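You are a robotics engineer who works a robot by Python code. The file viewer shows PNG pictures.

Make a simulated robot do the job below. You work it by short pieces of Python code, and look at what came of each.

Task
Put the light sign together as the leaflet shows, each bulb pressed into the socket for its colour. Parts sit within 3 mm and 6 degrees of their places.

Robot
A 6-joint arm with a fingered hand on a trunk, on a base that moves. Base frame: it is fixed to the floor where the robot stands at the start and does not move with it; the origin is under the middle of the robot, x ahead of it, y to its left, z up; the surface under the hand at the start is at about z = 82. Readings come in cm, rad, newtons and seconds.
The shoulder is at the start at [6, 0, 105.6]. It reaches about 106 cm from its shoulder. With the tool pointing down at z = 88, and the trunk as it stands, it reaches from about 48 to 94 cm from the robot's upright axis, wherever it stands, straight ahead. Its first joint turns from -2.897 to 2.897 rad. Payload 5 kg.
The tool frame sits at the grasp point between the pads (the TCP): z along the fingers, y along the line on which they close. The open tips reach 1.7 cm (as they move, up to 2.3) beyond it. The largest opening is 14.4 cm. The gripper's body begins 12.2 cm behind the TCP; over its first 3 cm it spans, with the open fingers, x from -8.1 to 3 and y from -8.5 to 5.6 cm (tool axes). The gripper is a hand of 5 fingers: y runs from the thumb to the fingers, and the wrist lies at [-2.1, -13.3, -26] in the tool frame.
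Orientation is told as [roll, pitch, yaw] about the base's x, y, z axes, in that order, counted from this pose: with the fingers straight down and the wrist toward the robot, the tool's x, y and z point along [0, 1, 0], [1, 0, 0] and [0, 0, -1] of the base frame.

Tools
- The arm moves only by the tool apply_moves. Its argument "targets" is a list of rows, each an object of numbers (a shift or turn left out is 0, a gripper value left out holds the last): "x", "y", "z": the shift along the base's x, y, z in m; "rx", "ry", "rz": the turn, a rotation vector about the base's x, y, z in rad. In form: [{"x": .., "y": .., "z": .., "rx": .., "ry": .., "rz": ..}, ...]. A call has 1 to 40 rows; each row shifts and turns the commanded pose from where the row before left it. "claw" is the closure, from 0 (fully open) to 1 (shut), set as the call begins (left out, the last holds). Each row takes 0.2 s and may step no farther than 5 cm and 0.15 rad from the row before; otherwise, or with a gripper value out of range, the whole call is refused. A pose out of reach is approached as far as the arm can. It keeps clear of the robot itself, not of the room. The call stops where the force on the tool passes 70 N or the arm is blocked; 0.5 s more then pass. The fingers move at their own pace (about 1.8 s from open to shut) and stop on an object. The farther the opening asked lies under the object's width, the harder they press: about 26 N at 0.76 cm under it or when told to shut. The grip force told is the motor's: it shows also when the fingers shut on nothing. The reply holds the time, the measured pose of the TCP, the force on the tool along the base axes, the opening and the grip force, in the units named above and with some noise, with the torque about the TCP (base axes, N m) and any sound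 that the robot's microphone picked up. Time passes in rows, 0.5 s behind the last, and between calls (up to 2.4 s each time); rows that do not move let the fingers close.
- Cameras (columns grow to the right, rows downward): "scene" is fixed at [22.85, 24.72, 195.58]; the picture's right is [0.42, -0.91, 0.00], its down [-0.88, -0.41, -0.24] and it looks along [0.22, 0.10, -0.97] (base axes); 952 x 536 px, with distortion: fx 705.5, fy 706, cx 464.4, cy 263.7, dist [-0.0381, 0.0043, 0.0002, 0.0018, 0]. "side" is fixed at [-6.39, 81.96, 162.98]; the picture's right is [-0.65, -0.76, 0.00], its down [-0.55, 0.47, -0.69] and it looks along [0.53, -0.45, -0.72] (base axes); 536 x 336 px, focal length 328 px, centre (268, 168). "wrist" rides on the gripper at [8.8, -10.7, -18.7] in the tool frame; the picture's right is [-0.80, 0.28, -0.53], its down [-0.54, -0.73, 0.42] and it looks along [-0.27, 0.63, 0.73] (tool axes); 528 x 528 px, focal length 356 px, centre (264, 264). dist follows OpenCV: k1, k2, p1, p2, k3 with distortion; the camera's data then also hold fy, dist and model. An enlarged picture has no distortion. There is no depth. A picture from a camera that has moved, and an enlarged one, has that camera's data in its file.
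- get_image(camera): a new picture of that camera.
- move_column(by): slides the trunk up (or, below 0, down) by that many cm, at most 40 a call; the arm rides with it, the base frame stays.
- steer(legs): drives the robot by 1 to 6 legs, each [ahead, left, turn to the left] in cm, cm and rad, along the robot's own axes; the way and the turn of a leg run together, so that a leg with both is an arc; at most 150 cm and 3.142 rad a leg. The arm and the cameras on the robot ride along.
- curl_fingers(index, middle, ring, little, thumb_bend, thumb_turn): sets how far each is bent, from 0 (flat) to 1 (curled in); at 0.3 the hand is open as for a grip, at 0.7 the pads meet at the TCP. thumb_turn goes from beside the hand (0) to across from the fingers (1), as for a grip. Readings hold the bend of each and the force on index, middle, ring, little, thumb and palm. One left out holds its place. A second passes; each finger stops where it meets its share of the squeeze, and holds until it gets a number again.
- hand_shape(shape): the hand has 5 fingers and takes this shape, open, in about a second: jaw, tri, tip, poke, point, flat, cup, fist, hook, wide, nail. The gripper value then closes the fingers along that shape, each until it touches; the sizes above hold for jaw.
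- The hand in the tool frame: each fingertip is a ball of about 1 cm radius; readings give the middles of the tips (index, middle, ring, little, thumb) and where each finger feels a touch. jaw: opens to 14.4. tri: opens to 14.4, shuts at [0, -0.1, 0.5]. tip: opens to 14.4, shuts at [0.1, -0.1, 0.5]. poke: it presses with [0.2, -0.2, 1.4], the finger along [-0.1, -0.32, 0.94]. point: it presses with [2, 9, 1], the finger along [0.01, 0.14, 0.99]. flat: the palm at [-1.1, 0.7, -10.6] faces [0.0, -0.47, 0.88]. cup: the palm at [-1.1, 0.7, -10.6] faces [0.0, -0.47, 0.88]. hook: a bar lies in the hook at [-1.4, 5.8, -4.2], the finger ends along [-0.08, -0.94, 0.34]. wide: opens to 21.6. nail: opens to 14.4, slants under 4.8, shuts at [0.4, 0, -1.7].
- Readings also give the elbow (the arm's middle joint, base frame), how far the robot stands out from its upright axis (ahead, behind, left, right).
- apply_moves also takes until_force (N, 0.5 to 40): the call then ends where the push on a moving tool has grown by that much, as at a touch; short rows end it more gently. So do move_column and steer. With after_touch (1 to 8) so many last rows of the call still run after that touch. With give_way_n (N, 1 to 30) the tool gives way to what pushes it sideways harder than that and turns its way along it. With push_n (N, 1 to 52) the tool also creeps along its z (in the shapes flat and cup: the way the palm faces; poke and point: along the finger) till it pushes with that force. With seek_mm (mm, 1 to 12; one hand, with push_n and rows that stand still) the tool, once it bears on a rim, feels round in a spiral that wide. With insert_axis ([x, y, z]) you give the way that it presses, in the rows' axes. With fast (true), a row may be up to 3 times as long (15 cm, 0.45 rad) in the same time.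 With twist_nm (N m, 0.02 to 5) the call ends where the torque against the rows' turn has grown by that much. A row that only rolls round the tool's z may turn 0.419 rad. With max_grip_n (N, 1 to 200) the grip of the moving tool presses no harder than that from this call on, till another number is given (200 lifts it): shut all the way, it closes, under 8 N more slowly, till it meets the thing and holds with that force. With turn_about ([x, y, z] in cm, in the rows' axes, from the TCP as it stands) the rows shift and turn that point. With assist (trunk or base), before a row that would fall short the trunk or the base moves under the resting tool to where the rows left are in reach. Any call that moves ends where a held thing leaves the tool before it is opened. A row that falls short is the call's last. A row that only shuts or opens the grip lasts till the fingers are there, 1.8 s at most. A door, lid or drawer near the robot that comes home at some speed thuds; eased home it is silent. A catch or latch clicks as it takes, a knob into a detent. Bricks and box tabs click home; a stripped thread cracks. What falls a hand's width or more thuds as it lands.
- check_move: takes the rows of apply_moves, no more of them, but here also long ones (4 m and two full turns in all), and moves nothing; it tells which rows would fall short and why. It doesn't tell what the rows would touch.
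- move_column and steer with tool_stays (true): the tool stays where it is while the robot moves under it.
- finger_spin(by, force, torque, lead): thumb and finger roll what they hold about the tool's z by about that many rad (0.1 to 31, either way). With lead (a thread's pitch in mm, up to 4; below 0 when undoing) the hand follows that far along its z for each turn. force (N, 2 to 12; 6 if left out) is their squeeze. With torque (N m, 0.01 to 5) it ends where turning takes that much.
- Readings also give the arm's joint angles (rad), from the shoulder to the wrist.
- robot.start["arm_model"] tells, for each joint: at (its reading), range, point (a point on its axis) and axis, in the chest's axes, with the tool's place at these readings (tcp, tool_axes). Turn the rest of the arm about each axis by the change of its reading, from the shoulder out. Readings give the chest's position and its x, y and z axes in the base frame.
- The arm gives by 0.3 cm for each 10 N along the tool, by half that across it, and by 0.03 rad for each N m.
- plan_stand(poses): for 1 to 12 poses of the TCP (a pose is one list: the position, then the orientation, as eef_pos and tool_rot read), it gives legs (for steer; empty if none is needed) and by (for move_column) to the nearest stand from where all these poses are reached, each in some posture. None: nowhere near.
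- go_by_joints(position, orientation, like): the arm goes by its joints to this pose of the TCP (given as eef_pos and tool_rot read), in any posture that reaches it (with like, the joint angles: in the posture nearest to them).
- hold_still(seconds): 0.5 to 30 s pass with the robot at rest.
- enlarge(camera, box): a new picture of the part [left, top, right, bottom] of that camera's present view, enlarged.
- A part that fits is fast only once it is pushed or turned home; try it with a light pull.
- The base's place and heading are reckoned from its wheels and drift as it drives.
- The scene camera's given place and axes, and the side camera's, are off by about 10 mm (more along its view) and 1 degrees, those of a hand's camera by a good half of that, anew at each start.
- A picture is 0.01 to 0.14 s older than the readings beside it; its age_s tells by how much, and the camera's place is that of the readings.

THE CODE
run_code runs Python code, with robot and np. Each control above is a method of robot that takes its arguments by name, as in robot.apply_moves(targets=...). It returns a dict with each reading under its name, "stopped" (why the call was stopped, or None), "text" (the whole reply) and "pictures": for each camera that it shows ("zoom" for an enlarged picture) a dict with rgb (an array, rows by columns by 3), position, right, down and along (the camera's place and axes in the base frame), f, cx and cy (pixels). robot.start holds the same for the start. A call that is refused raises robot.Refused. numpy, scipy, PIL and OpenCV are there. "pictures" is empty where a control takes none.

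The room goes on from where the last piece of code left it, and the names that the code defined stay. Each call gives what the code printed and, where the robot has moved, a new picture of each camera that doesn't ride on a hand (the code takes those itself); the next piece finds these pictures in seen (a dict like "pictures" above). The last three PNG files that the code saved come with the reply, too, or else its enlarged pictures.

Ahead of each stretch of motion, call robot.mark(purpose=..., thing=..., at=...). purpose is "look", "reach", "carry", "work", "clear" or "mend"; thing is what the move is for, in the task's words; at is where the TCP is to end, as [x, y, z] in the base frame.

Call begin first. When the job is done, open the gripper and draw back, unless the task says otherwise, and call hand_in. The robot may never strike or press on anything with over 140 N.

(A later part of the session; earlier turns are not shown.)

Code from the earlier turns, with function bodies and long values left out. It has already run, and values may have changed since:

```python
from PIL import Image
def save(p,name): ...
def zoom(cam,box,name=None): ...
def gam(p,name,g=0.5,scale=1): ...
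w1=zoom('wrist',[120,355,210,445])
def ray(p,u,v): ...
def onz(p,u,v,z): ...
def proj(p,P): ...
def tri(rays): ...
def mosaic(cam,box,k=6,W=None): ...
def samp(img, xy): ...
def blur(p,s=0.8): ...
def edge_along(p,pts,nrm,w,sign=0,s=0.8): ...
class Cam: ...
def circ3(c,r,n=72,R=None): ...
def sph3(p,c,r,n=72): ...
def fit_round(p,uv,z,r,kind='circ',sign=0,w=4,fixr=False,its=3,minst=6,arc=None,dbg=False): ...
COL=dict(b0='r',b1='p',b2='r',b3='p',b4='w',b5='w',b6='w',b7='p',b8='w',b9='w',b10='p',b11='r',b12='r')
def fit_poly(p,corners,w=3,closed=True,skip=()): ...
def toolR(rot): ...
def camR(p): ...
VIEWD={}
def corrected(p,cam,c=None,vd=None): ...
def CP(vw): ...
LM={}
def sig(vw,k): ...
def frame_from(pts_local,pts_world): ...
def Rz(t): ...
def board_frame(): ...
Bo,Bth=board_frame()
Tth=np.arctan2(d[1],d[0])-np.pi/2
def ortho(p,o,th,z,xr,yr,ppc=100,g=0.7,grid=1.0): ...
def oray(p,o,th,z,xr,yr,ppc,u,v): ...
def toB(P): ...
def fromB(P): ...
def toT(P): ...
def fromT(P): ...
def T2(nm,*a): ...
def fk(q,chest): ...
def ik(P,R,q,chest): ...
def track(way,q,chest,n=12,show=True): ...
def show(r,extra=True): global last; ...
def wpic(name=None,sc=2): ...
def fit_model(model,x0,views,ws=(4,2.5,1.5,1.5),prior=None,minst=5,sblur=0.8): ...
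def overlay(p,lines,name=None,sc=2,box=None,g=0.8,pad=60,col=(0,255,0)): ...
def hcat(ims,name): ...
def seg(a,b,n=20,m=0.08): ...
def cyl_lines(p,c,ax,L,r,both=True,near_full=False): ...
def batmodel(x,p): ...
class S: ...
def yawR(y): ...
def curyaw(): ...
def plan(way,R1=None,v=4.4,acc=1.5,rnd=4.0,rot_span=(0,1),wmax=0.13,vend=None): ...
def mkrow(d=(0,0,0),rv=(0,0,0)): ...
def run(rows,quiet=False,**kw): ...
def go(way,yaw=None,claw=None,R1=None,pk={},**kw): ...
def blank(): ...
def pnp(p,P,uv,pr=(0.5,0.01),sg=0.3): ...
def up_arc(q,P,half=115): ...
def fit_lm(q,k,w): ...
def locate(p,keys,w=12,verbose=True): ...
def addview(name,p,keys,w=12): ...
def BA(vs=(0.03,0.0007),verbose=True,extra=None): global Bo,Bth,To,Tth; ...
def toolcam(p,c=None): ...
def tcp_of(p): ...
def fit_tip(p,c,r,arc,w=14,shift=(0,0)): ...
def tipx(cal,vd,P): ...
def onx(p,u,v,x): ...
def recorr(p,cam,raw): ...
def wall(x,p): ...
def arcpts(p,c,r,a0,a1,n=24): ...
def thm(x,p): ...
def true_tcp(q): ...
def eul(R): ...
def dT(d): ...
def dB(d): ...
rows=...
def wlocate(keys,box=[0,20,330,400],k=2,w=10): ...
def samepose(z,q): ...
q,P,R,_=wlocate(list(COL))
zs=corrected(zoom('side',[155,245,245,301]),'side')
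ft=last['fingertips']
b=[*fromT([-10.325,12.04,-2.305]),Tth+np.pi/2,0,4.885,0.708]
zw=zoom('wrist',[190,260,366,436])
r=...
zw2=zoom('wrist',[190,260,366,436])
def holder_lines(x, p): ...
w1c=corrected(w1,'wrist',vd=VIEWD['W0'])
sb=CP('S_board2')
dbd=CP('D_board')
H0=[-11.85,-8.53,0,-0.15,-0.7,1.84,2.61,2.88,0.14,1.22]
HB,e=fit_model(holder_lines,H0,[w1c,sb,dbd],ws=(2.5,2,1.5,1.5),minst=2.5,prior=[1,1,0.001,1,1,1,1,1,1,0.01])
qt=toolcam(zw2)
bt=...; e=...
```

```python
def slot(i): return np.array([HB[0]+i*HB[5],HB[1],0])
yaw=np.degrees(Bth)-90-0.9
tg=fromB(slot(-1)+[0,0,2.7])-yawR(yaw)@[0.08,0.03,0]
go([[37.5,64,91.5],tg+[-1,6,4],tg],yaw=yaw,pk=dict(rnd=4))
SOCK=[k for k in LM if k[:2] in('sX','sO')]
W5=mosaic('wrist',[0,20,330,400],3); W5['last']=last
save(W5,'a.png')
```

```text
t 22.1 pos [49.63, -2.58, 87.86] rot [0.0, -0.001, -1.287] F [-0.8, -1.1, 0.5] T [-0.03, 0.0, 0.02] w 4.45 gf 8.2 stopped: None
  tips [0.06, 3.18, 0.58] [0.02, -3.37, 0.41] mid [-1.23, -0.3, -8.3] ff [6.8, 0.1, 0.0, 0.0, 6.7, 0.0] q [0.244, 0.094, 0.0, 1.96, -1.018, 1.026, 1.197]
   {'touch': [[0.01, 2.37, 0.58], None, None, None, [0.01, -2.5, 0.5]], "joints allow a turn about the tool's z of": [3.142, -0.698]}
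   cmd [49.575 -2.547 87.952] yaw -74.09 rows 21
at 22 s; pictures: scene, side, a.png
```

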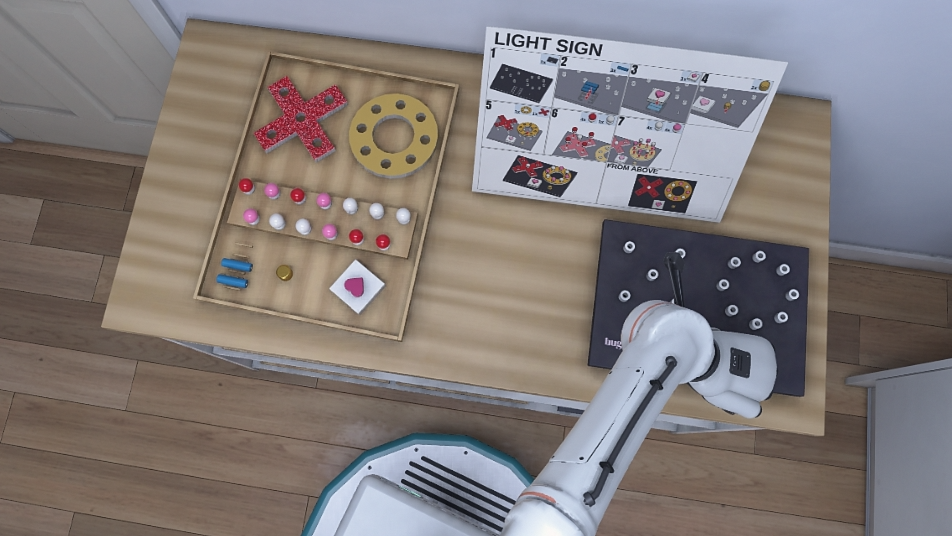

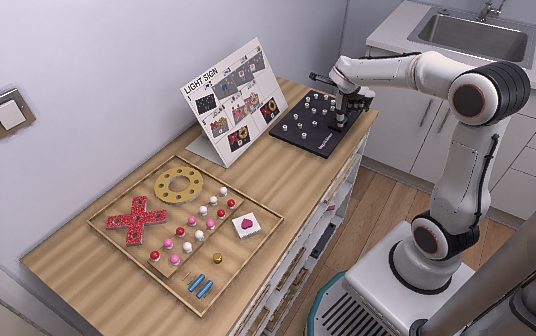

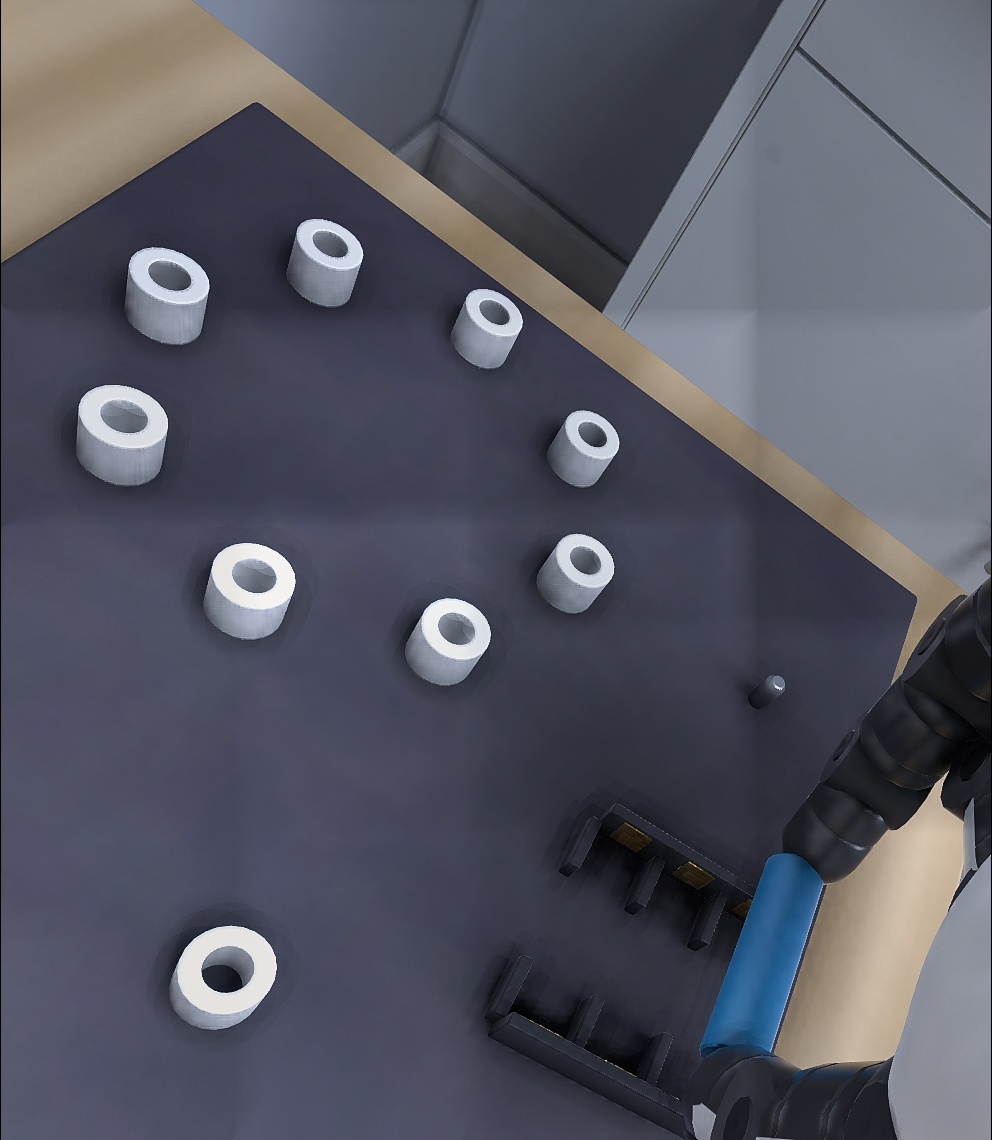

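```python
addview('W5',W5,SOCK)
HBold=HB.copy(); sc_old=np.linalg.norm(LM['sOd']-LM['sXc'])
BA(extra=tipx,vs=(0.07,0.0012))
HB[[0,1,5]]*=np.linalg.norm(LM['sOd']-LM['sXc'])/sc_old; print(HB)
q=CP('W5'); P,R=true_tcp(q); print('true',P,toB(P),np.degrees(eul(R)),'cmd',S.pos)
def blue(p):
    a=p['rgb'].astype(np.float32); v=(a[...,2]-a[...,0])/(a.sum(-1)+40)*600+60
    z={k:w for k,w in p.items() if not k.startswith('_')}; z['rgb']=np.repeat(v.clip(0,255)[...,None],3,-1).astype(np.uint8); return z
zw=samepose(zoom('wrist',[205,280,315,390]),q); zs=corrected(zoom('side',[300,95,390,151]),'side')
def bat_tool(z,zt_=1.15):
    qt=blue(toolcam(z))
    def m(x,p):
        L=batmodel(x,p); return [L[0][3:],L[1][3:],L[2]]
    return fit_model(m,[0.07,-0.06,zt_,np.pi/2,0,4.885,0.708],[qt],ws=(10,5,3,2),prior=[1,1,0.002,0.1,0.001,0.0002,0.001],sblur=1.2)
bt,e=bat_tool(zw); print('battery in tool',bt,np.degrees(bt[3:5]),e)
c=P+R@bt[:3]; ax=R@[np.cos(bt[3]),np.sin(bt[3]),0]; az=np.arctan2(ax[1],ax[0])
print('battery in board',toB(c),'minus slot',toB(c)-slot(-1),'az',np.degrees(az-Bth)+90)
b=[*c,az,0,4.885,0.708]
hcat([overlay(z,batmodel(b,z)+holder_lines(HB,z),sc=700,pad=30,g=0.55) for z in (zw,zs)],'a.png')
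```

```text
located with ['sOa', 'sOb', 'sOc', 'sOd', 'sOe', 'sOf', 'sOg', 'sOh', 'sXbr'] rms 0.04 corr [ 0.347 -0.379  0.032  2.61  -0.997  2.349]
S_tray rms px 0.13 
S_board rms px 0.03 
D_tray rms px 0.15 
D_board rms px 0.03 
W0 rms px 0.02 [-0.267  0.314 -0.006 -0.034 -0.023  0.382]
S_board2 rms px 0.04 
W2 rms px 0.13 [-0.017  0.072 -0.03   0.466  0.34  -0.712]
W3 rms px 0.15 [-0.066  0.016 -0.068 -0.893  0.086 -0.324]
W4 rms px 0.18 [ 0.052 -0.064  0.069 -0.392  0.428 -0.554]
W5 rms px 0.04 [ 0.028 -0.04   0.04   0.875 -0.537  1.674]
scene [-0.156 -0.825  0.168  7.041 -9.343 -1.574] [0.133 0.145 0.142 1.136 0.961 1.144]
side [-0.448 -0.1   -0.413 -2.712  0.565 -2.221] [0.124 0.106 0.139 0.732 1.039 1.015]
wrist [  0.004  -0.199  -0.304 -15.418  -0.21   -4.075] [0.036 0.045 0.115 0.964 0.875 1.126]
sXc [60.023  9.92  85.452] [0.067 0.095 0.11 ]
b3 [48.706 63.761 85.748] [0.056 0.077 0.11 ]
Bth 16.61 Tth 13.63 pitch 4.5003
[-11.819  -8.517  -0.     -0.153  -0.68    1.83    2.615   2.901   0.121   1.22 ]
true [49.54  -2.585 87.897] [-13.621  -8.985   2.446] [ -0.118   0.054 -73.894] cmd [49.575 -2.547 87.952]
battery in tool [ 0.137 -0.008  1.15   1.554  0.     4.885  0.718] [89.065  0.002] (0.19, 38, 50)
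battery in board [-13.486  -8.977   1.295] minus slot [ 0.163 -0.461  1.295] az 0.4285778922196215
at 22 s; pictures: a.png
```

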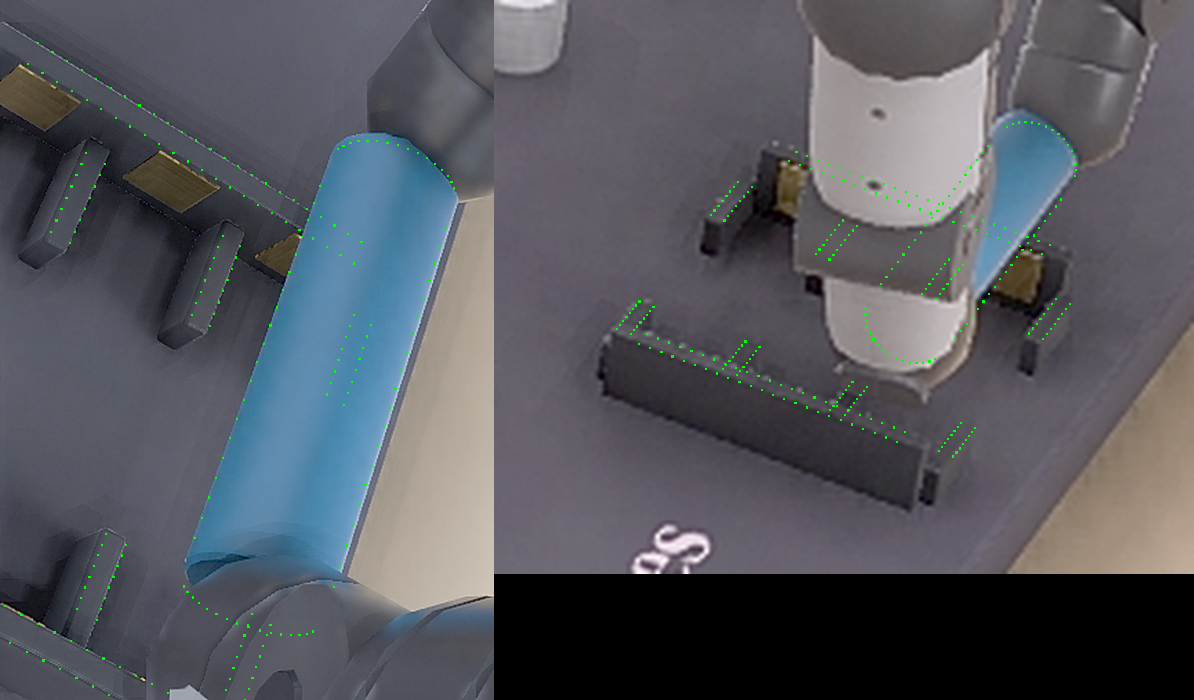

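```python
def box_edges(p,lo,hi,F,n=10,faces=('top',)):
    """top edges of a box"""
    (x0,y0,z0),(x1,y1,z1)=lo,hi
    return [seg(F([x0,y0,z1]),F([x0,y1,z1]),n,0.15),seg(F([x1,y0,z1]),F([x1,y1,z1]),n,0.15)]
zh=samepose(zoom('wrist',[160,275,270,385]),q)
w1c=corrected(w1,'wrist',vd=VIEWD['W0']); sb=CP('S_board2'); dbd=CP('D_board')
A=lambda z:(Bo,Bth,Bo[2]+z,(-15.5,-8.2),(-12.2,-4.9),70)
hcat([ortho(w1c,*A(-0.68),g=0.5),ortho(zh,*A(-0.68),g=0.45),ortho(sb,*A(-0.68),g=0.5)],'a.png')
hcat([ortho(w1c,*A(-0.15),g=0.5),ortho(zh,*A(-0.15),g=0.45),ortho(sb,*A(-0.15),g=0.5)],'b.png')
zw['id']='w'; zs['id']='s'; zw['wscale']=2
def m(x,p):
    L=batmodel(x,p)
    if p['id']=='w': return [L[0],L[1],L[2]]
    i=np.argmax([proj(p,l).mean(0)[0] for l in L[:2]]); return [L[i][9:],L[2]]
x,e=fit_model(m,[*c+[0,0,0.05],az,0,4.885,0.708],[zw,zs],ws=(4,3,2,1.5),prior=[1,1,1,0.1,0.1,0.0002,0.0002]); print(toB(x[:3])-slot(-1),np.degrees(x[3]-Bth)+90,np.degrees(x[4]),e,'tool',R.T@(x[:3]-P))
hcat([overlay(z,batmodel(x,z),sc=600,pad=30,g=0.7) for z in (zw,zs)],'c.png')
```

```text
[ 0.216 -0.486  1.409] 0.24551288413246652 -0.2065999314370975 (0.13, 54, 83) tool [0.19  0.017 1.037]
at 22 s; pictures: a.png, b.png, c.png
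```

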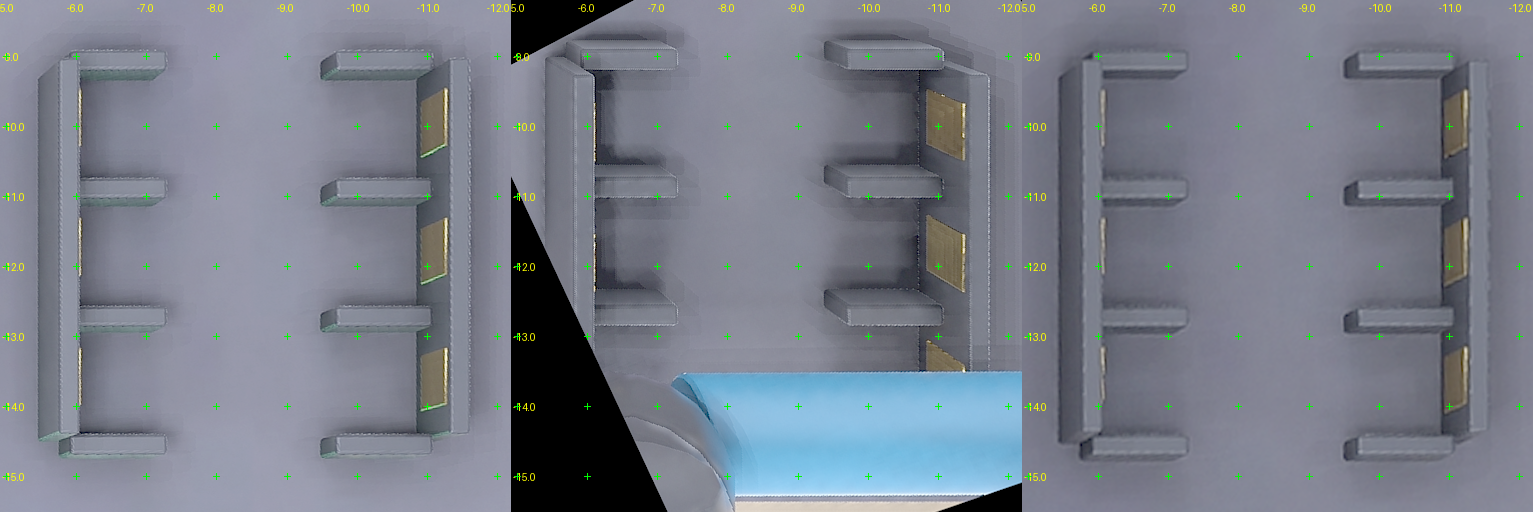

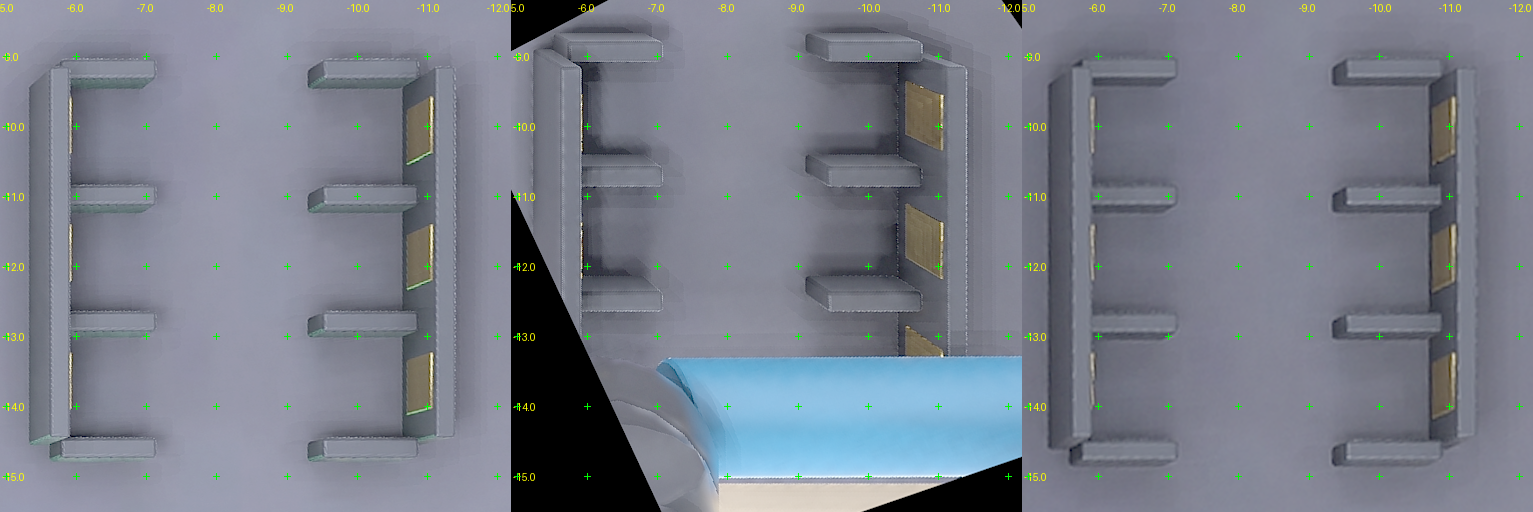

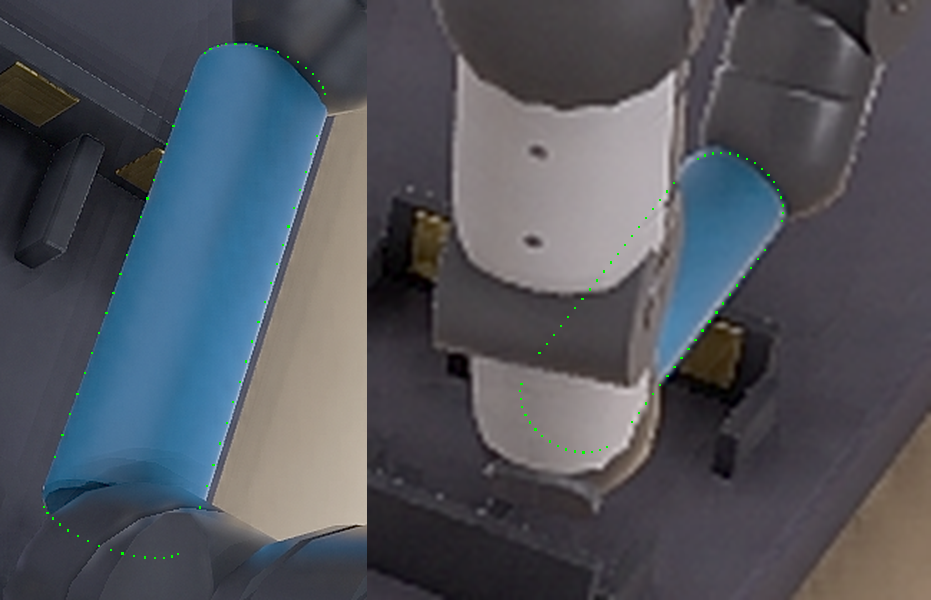

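```python
HB[0]=-11.79; HB[1]=-8.505; HB[5]=1.835; HB[6]=2.605; HB[7]=2.87; HB[8]=0.13
bat_t=R.T@(x[:3]-P); bat_az=x[3]-eul(R)[2]
S.pos=P.copy()
d=dB([-0.19,0.52,-0.65])
r=run([mkrow(d*0.5,[0,0,-0.002]),mkrow(d*0.5,[0,0,-0.002]),mkrow()],quiet=True)
q,P,R,W6=wlocate(SOCK,box=[0,60,264,360])
print('battery - slot',toB(P+R@bat_t)-slot(-1),'az',np.degrees(bat_az+eul(R)[2]-Bth)+90)
blank()
```

```text
t 23.0 pos [49.26, -2.24, 87.14] rot [-0.002, -0.001, -1.296] F [0.4, -0.4, -0.3] T [-0.01, -0.01, -0.01] w 4.46 gf 8.3 stopped: None
   {'touch': [[-0.06, 2.4, 0.62], None, None, None, [0.09, -2.48, 0.44]], "joints allow a turn about the tool's z of": [2.967, -0.698]}
   cmd [49.209 -2.141 87.247] yaw -74.32 rows 3
true tcp [49.184 -2.093 87.233] T [-15.058 -64.112   1.485] B [-13.821  -8.413   1.781] rot [ -0.151   0.062 -74.427] n 9 corr [-0.019  0.03   0.072  0.813 -0.847  1.395]
battery - slot [-0.009  0.073  0.744] az -0.2879013600334588
at 23 s; pictures: scene, side, n.png
```

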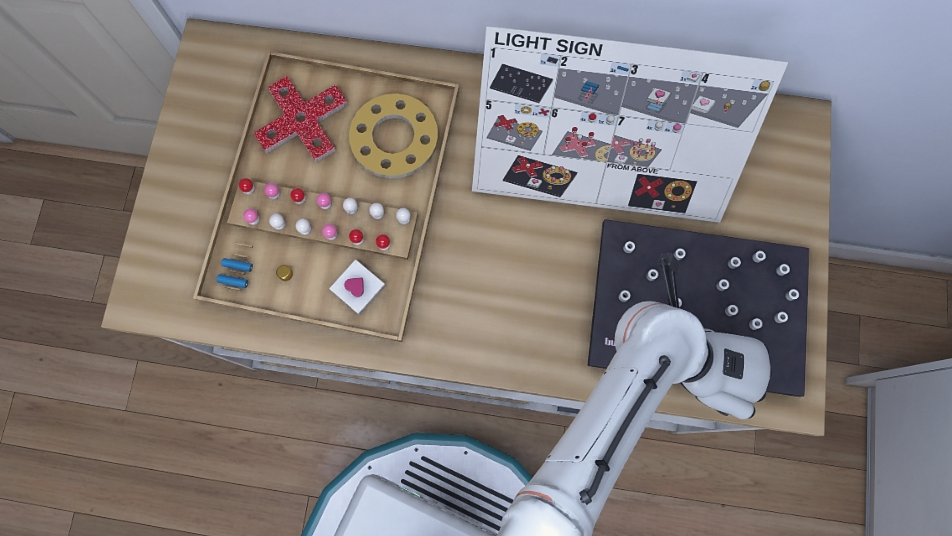

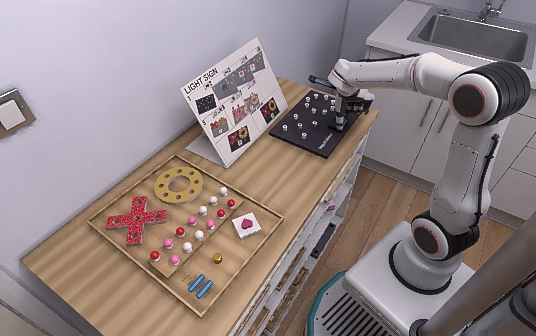

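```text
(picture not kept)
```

```python
S.pos=P.copy()
r=run([mkrow(dB([0,-0.04,-0.2]))]+[mkrow([0,0,-0.1])]*8,until_force=2.0)
q,P,R,W6=wlocate(SOCK,box=[0,60,264,360]); S.pos=P.copy()
print('battery - slot',toB(P+R@bat_t)-slot(-1),'az',np.degrees(bat_az+eul(R)[2]-Bth)+90)
zw=samepose(zoom('wrist',[190,275,310,395]),q); zs=corrected(zoom('side',[300,95,390,151]),'side')
b=[*(P+R@bat_t),bat_az+eul(R)[2],0,4.885,0.708]
hcat([overlay(z,batmodel(b,z),sc=600,pad=60,g=0.6) for z in (zw,zs)],'c.png')
```

```text
t 25.3 pos [49.3, -1.99, 86.7] rot [-0.002, -0.001, -1.296] F [0.3, -1.6, 1.1] T [-0.09, -0.04, -0.02] w 4.51 gf 7.8 stopped: stopped in row 9: the force on the tool changed by as much as was asked; the commanded pose now lies on the row's line, as far along as the tool got
  tips [0.06, 3.18, 0.58] [0.02, -3.37, 0.41] mid [-1.23, -0.3, -8.3] ff [8.5, 0.0, 0.1, 0.0, 6.8, 0.0] q [0.232, 0.098, 0.0, 1.986, -1.033, 1.014, 1.246]
   {'touch': [[-0.01, 2.45, 0.69], None, None, None, [0.05, -2.58, 0.41]], "joints allow a turn about the tool's z of": [2.967, -0.698], 'stopped in row 9': "the force on the tool changed by as much as was asked; the commanded pose now lies on the row's line, as far along as the tool got"}
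   cmd [49.195 -2.132 86.233] yaw -74.32 rows 9
true tcp [49.191 -2.08  86.693] T [-15.048 -64.1     0.945] B [-13.811  -8.402   1.241] rot [ -0.135   0.008 -74.394] n 9 corr [ 0.011 -0.087  0.034  0.033  0.648  1.067]
battery - slot [0.002 0.083 0.204] az -0.2546373331036307
at 25 s; pictures: scene, side, c.png
```

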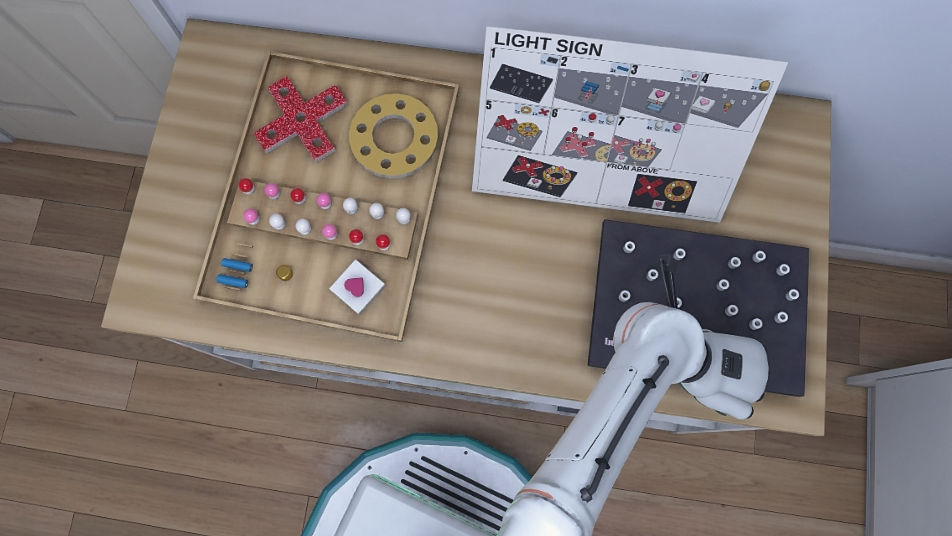

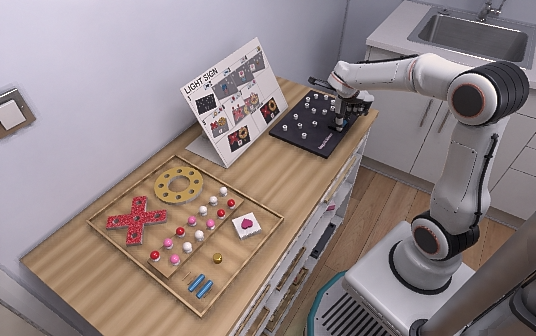

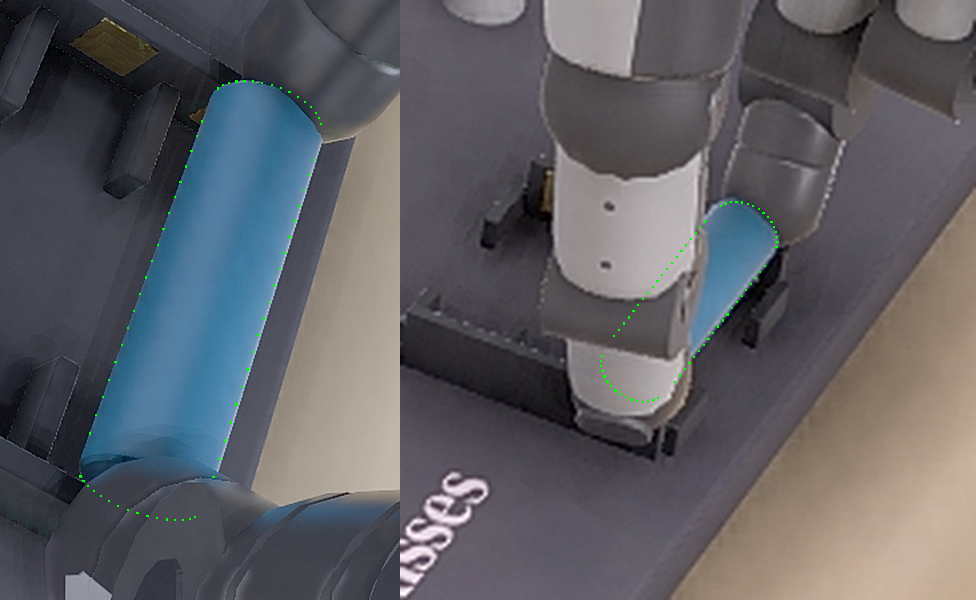

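```python
robot.mark(purpose='clear',thing='battery',at=list(S.pos+[0,0,2.5]))
r=run([mkrow()],claw=0.58)
zw=samepose(zoom('wrist',[170,270,310,410]),q); zs=corrected(zoom('side',[300,95,390,151]),'side')
b=[*fromB(slot(-1)+[0,0.03,-0.65]),Bth-np.pi/2,0,4.885,0.708]
hcat([overlay(z,batmodel(b,z),sc=600,pad=80,g=0.6) for z in (zw,zs)],'c.png')
```

```text
t 26.8 pos [49.19, -2.0, 86.56] rot [-0.002, 0.001, -1.296] F [-0.2, 0.8, 0.1] T [-0.02, -0.05, 0.0] w 6.07 gf 0.0 stopped: None
  tips [0.01, 4.05, 0.6] [0.04, -4.06, 0.4] mid [-1.24, -0.54, -6.7] ff [0.0, 0.0, 0.1, 0.0, 0.0, 0.0] q [0.234, 0.099, 0.0, 1.986, -1.031, 1.014, 1.244]
   {'mean force': [-0.16, -0.06, 0.71], "joints allow a turn about the tool's z of": [2.967, -0.698]}
   cmd [49.191 -2.08  86.693] yaw -74.32 rows 1
at 27 s; pictures: scene, side, c.png
```

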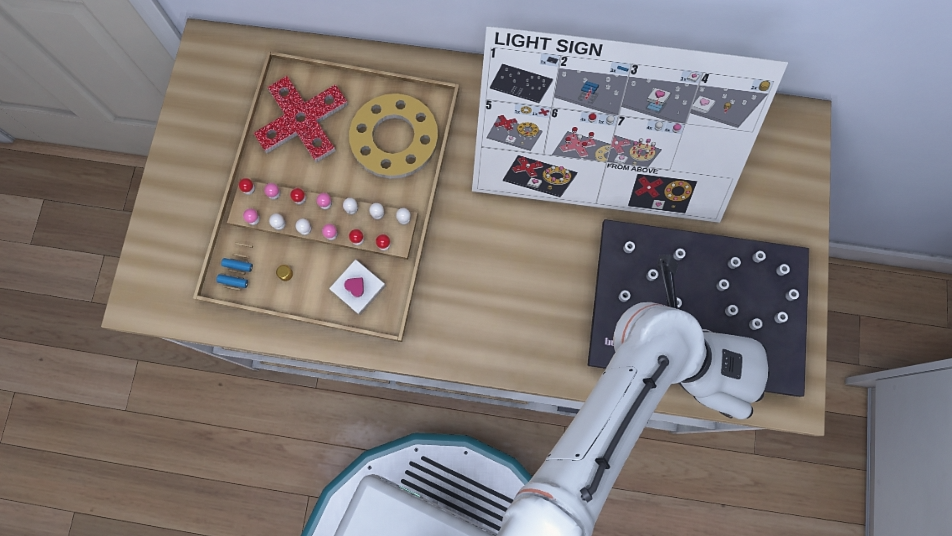

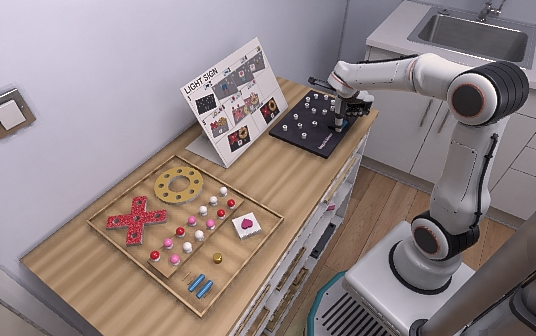

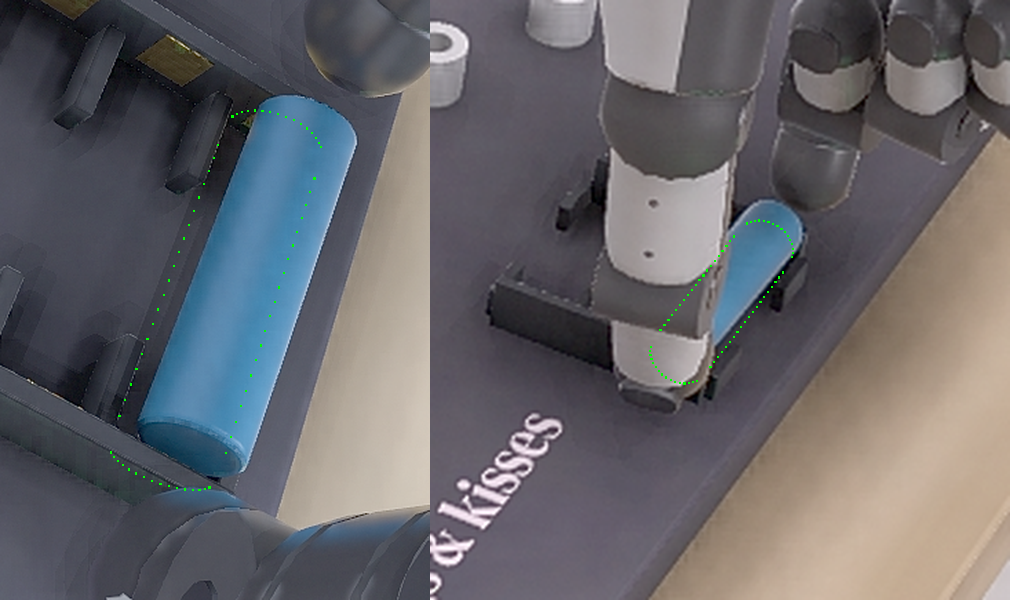

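```python
q,P,R,W6=wlocate(SOCK,box=[0,60,264,360]); S.pos=P.copy()
zw=samepose(zoom('wrist',[195,280,305,390]),q); zw['id']='w'; zs['id']='s'; zw['wscale']=2
def m2(x,p):
    L=batmodel(x,p)
    if p['id']=='w': return L
    i=np.argmax([proj(p,l).mean(0)[0] for l in L[:2]]); return [L[i][7:],L[2]]
x,e=fit_model(m2,[*fromB(slot(-1)+[-0.05,0.05,0.0]),Bth-np.pi/2,0,4.885,0.708],[zw,zs],ws=(8,5,3,2,1.5),prior=[1,1,1,0.1,0.1,0.0002,0.0002]); print(toB(x[:3])-slot(-1),np.degrees(x[3]-Bth)+90,np.degrees(x[4]),e)
hcat([overlay(z,batmodel(x,z),sc=700,pad=80,g=0.55) for z in (zw,zs)],'c.png')
```

```text
true tcp [49.187 -2.046 86.645] T [-15.044 -64.066   0.896] B [-13.805  -8.368   1.193] rot [ -0.16    0.078 -74.409] n 9 corr [ 0.015 -0.074  0.034 -0.39   0.764  0.811]
[-0.079 -0.014 -0.052] -1.2918926296638489 -1.0995608531145493 (0.2, 77, 107)
at 30 s; pictures: c.png
```

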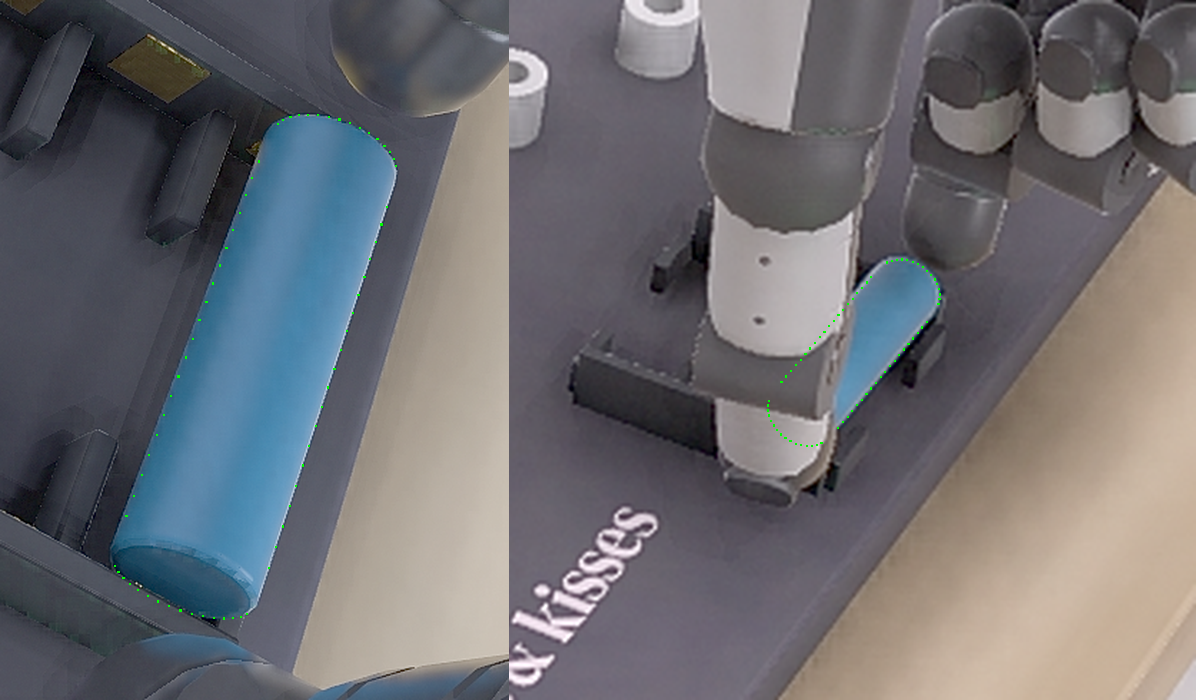

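```python
robot.mark(purpose='work',thing='battery',at=list(fromB(slot(-1)+[0,0,1.8])))
d=dB([0.12,-0.1,1.55])
run([mkrow([0,0,0.6]),mkrow(d-[0,0,0.9]),mkrow([0,0,0.3])],quiet=True)
r=run([mkrow()]*2+[mkrow([0,0,-0.15])]*3+[mkrow([0,0,-0.1])]*10,claw=0.92,until_force=16)
q,P,R,W6=wlocate(SOCK,box=[0,60,264,360]); S.pos=P.copy()
zw=samepose(zoom('wrist',[195,280,305,390]),q); zs=corrected(zoom('side',[300,95,390,151]),'side')
b=[*fromB(slot(-1)+[0,0.03,-0.65]),Bth-np.pi/2,0,4.885,0.708]
hcat([overlay(z,batmodel(b,z),sc=600,pad=80,g=0.6) for z in (zw,zs)],'c.png')
```

```text
t 31.4 pos [49.44, -2.13, 88.11] rot [-0.002, 0.001, -1.296] F [0.2, -0.1, -0.6] T [-0.01, 0.06, 0.0] w 6.07 gf 0.0 stopped: None
   {"joints allow a turn about the tool's z of": [2.967, -0.698]}
   cmd [49.33  -2.107 88.195] yaw -74.32 rows 3
t 36.1 pos [49.44, -2.01, 87.17] rot [0.001, 0.001, -1.295] F [0.3, 1.7, 7.0] T [0.1, 0.05, 0.0] w 1.21 gf 0.0 stopped: None
  tips [0.19, 1.6, 0.48] [-0.04, -1.79, 0.35] mid [-1.3, -0.56, -6.64] ff [1.5, 0.0, 0.1, 0.0, 6.1, 0.1] q [0.236, 0.099, 0.0, 1.972, -1.025, 1.021, 1.229]
   {'touch': [[0.11, 1.69, 1.7], None, None, None, [-0.04, -2.16, 1.78]], "joints allow a turn about the tool's z of": [2.967, -0.524], 'heard': 'snap'}
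   cmd [49.33  -2.107 86.745] yaw -74.32 rows 15
true tcp [49.4   -2.127 87.135] T [-14.856 -64.195   1.386] B [-13.624  -8.506   1.683] rot [ -0.003   0.139 -74.409] n 9 corr [-0.007  0.161 -0.01   0.521 -0.879  0.161]
at 36 s; pictures: scene, side, c.png
```

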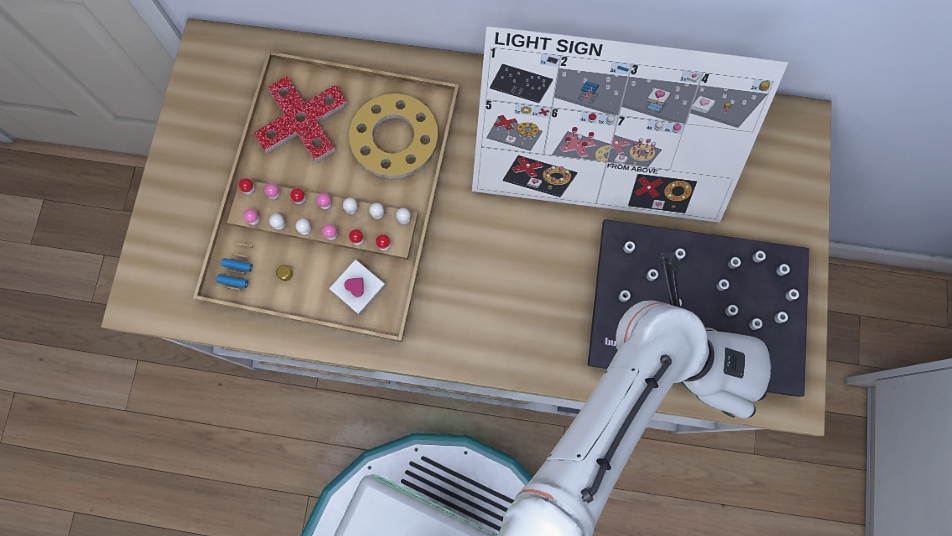

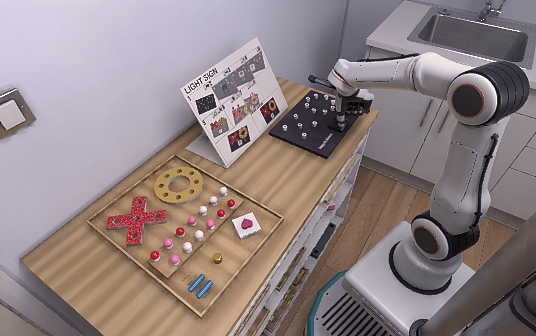

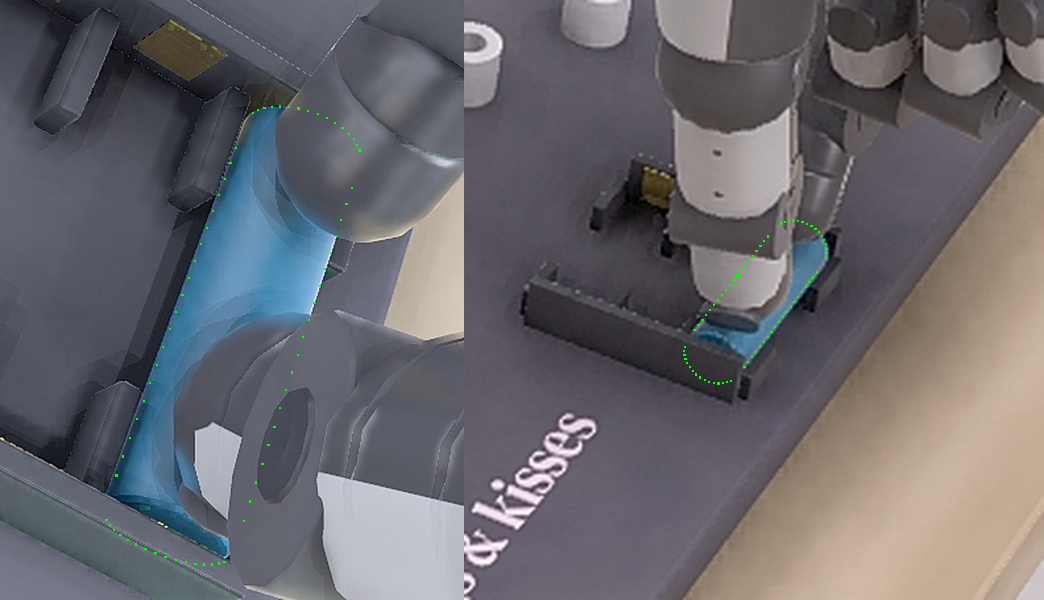

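```python
S.pos=np.array([49.36,-2.11,86.75])
sc_=4.5003/4.5163
BT=[np.array([tx*sc_,12.04*sc_,-2.305]) for tx in (-10.325,-13.133,-15.946)]
def bat_reach(i):
    tg=fromT([BT[i][0]-0.05,11.58,0.2]); robot.mark(purpose='reach',thing='battery',at=list(tg-[0,0,1.35]))
    go([S.pos+[0,0,5],tg+[1.5,-7,5],tg],yaw=np.degrees(Tth)-90,claw=0.58,pk=dict(rnd=3.5))
    q,P,R,_=wlocate(list(COL),box=[0,100,330,400]); return q,P,R
def bat_pick(i,q,P,R):
    ft=last['fingertips']; S.pos=P.copy()
    tg=fromT([BT[i][0]-0.05,BT[i][1]+2.445+0.03+1.15+ft[4][1],0]); d=tg-P; d[2]=0; print('corr',d)
    dz=fromT([0,0,-0.85])[2]-P[2]
    rows=[mkrow(d+[0,0,dz*0.3]),mkrow([0,0,dz*0.4]),mkrow([0,0,dz*0.3])]+[mkrow([0,0,-0.1])]*7
    r=run(rows,until_force=2.0)
    q,P,R,_=wlocate(list(COL),box=[0,100,330,400]); S.pos=P.copy()
    return q,P,R
q,P,R=bat_reach(1)
zw=samepose(zoom('wrist',[190,260,366,436]),q); b=[*fromT(BT[1]),Tth+np.pi/2,0,4.885,0.708]
q,P,R=bat_pick(1,q,P,R)
zw2=samepose(zoom('wrist',[190,260,366,436]),q)
hcat([overlay(z,batmodel(b,z),sc=500,pad=80,g=0.7) for z in (zw,zw2)],'c.png')
```

```text
t 41.4 pos [33.27, 72.0, 85.62] rot [0.0, 0.004, -1.327] F [-0.6, -0.1, -0.5] T [0.04, 0.01, 0.02] w 5.81 gf 0.1 stopped: None
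  tips [-0.01, 3.99, 0.58] [0.0, -4.06, 0.4] mid [-1.3, -0.56, -6.64] ff [0.0, 0.0, 0.1, 0.0, 0.0, 0.0] q [-1.152, 0.813, 0.0, 0.953, -1.311, 2.407, 1.545]
   {"joints allow a turn about the tool's z of": [0.175, -2.094]}
   cmd [33.21  71.919 85.948] yaw -76.37 rows 22
true tcp [33.165 71.953 85.782] T [-13.173  11.624   0.033] B [-8.002 67.123  0.33 ] rot [ -0.004   0.308 -76.182] n 9 corr [0.07  0.138 0.128 0.491 1.202 0.45 ]
corr [ 0.05  -0.052  0.   ]
t 43.7 pos [33.43, 71.89, 84.38] rot [0.001, 0.004, -1.327] F [1.0, -1.0, 1.8] T [-0.08, -0.02, -0.03] w 5.84 gf 0.0 stopped: None
  tips [-0.01, 4.05, 0.5] [0.0, -4.06, 0.4] mid [-1.3, -0.56, -6.64] ff [1.5, 0.1, 0.0, 0.0, 0.0, 0.0] q [-1.15, 0.822, 0.0, 0.972, -1.276, 2.36, 1.585]
   {'touch': [[0.42, 4.38, 1.81], None, None, None, None], "joints allow a turn about the tool's z of": [0.349, -2.094]}
   cmd [33.215 71.902 84.198] yaw -76.37 rows 10
true tcp [33.365 71.896 84.455] T [-12.992  11.521  -1.293] B [-7.827 67.011 -0.996] rot [ -0.023   0.145 -76.19 ] n 7 corr [ 0.055  0.003  0.009 -1.138 -0.543 -1.07 ]
at 44 s; pictures: scene, side, c.png
```

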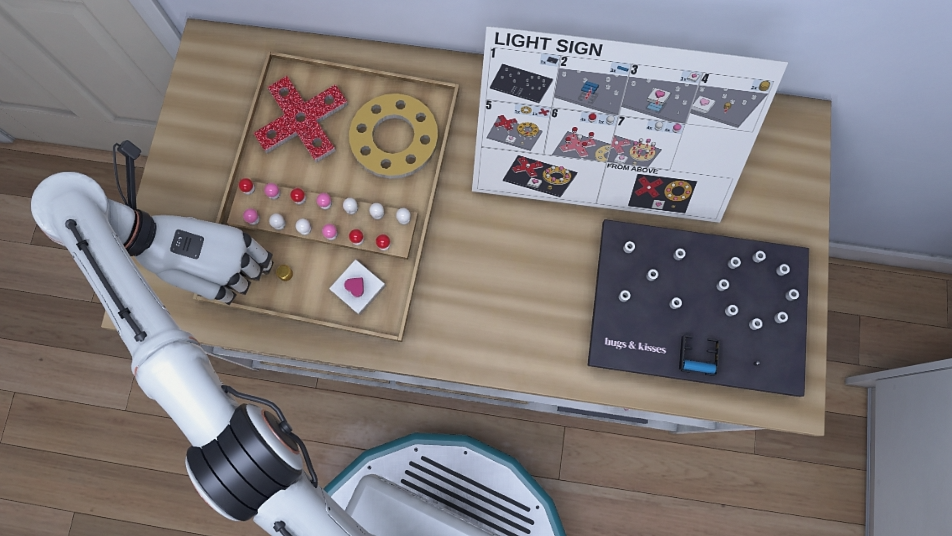

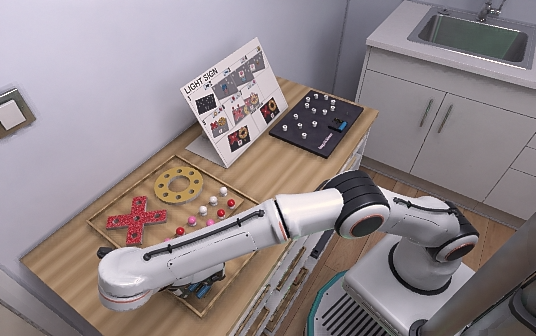

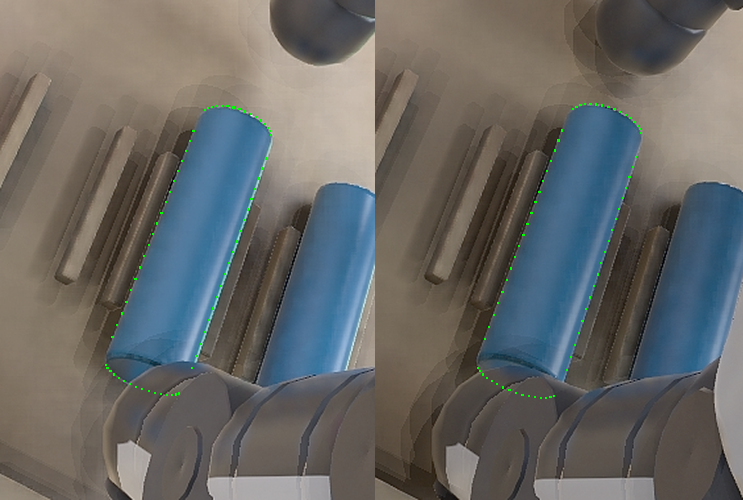

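```python
def bat_grip_carry(sl,lift=0.22):
    r=run([mkrow([0,0,lift])],claw=1.0,max_grip_n=8); S.pos[2]-=lift
    if r['finger_force']<3: r=run([mkrow()]*3)
    assert 4.3<r['grip_width']<5.2
    tg=fromB(slot(sl)+[0,0,2.35])-yawR(-74)@[0.05,0.0,0]
    robot.mark(purpose='carry',thing='battery',at=list(tg-[0,0,1.1]))
    r=go([S.pos+[0,0,3.5],S.pos+[1.5,-9,7],tg+[-1,6,4],tg],yaw=np.degrees(Bth)-90-0.3,pk=dict(rnd=[1.5,3,4]))
    assert 4.3<r['grip_width']<5.2
def bat_measure(sl,t0=(0.05,0.0,1.02)):
    global bat_t,bat_az
    q,P,R,_=wlocate(SOCK,box=[0,60,264,360]); S.pos=P.copy()
    zw=samepose(zoom('wrist',[205,280,315,390]),q); zs=corrected(zoom('side',[300,95,390,151]),'side'); zw['id']='w'; zs['id']='s'; zw['wscale']=2
    c=P+R@np.array(t0)
    x,e=fit_model(m,[*c,eul(R)[2],0,4.885,0.708],[zw,zs],ws=(8,5,3,2,1.5),prior=[1,1,0.01,0.1,0.001,0.0002,0.0002])
    bat_t=R.T@(x[:3]-P); bat_az=x[3]-eul(R)[2]
    off=toB(x[:3])-slot(sl); az=np.degrees(x[3]-Bth)+90
    print('battery - slot',off,'az %.2f tilt %.2f'%(az,np.degrees(x[4])),e,'tool',bat_t)
    hcat([overlay(z,batmodel(x,z),sc=550,pad=40,g=0.7) for z in (zw,zs)],'c.png')
    return off,az
bat_grip_carry(0)
off,az=bat_measure(0)
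```

```text
t 44.4 pos [33.37, 71.87, 84.61] rot [0.001, 0.004, -1.327] F [-0.4, 0.2, 1.0] T [-0.03, -0.02, 0.01] w 4.67 gf 1.4 stopped: None
  tips [-0.01, 3.53, 0.53] [0.06, -3.29, 0.39] mid [-1.3, -0.56, -6.64] ff [1.0, 0.1, 0.1, 0.0, 1.0, 0.0] q [-1.15, 0.819, 0.0, 0.974, -1.278, 2.361, 1.583]
   {'touch': [[-0.05, 2.55, 0.67], None, None, None, [-0.04, -2.29, 0.5]], "joints allow a turn about the tool's z of": [0.349, -2.094]}
   cmd [33.365 71.896 84.675] yaw -76.37 rows 1
t 45.5 pos [33.38, 71.87, 84.61] rot [0.001, 0.004, -1.327] F [-0.1, -0.3, 0.7] T [-0.02, -0.01, 0.03] w 4.46 gf 7.9 stopped: None
  tips [0.19, 3.32, 0.63] [0.0, -3.14, 0.33] mid [-1.18, -0.53, -8.07] ff [6.8, 0.0, 0.1, 0.0, 6.7, 0.1] q [-1.15, 0.819, 0.0, 0.974, -1.278, 2.361, 1.583]
   {'mean force': [-0.12, -0.12, 0.12], 'touch': [[0.04, 2.56, 0.63], None, None, None, [0.03, -2.25, 0.54]], "joints allow a turn about the tool's z of": [0.349, -2.094]}
   cmd [33.365 71.896 84.455] yaw -76.37 rows 3
t 51.2 pos [51.24, -1.74, 87.84] rot [-0.002, 0.001, -1.286] F [-0.8, 0.8, 0.2] T [-0.01, 0.0, -0.01] w 4.5 gf 7.5 stopped: None
  tips [0.19, 3.32, 0.63] [0.0, -3.14, 0.33] mid [-1.19, -0.34, -8.46] ff [6.8, 0.1, 0.0, 0.0, 6.7, 0.1] q [0.218, 0.127, 0.0, 1.918, -1.025, 1.052, 1.203]
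   {'touch': [[0.03, 2.53, 0.68], None, None, None, [-0.01, -2.31, 0.45]], "joints allow a turn about the tool's z of": [2.967, -0.698]}
   cmd [51.109 -1.615 87.802] yaw -73.69 rows 22
true tcp [51.076 -1.73  87.926] T [-13.134 -64.204   2.177] B [-11.905  -8.605   2.474] rot [ -0.197  -0.004 -73.787] n 9 corr [-0.011 -0.089  0.035  0.451  0.185  1.155]
battery - slot [-0.15  -0.222  1.376] az -1.27 tilt -0.00 (0.39, 54, 77) tool [-0.031  0.122  1.098]
at 51 s; pictures: scene, side, c.png
```

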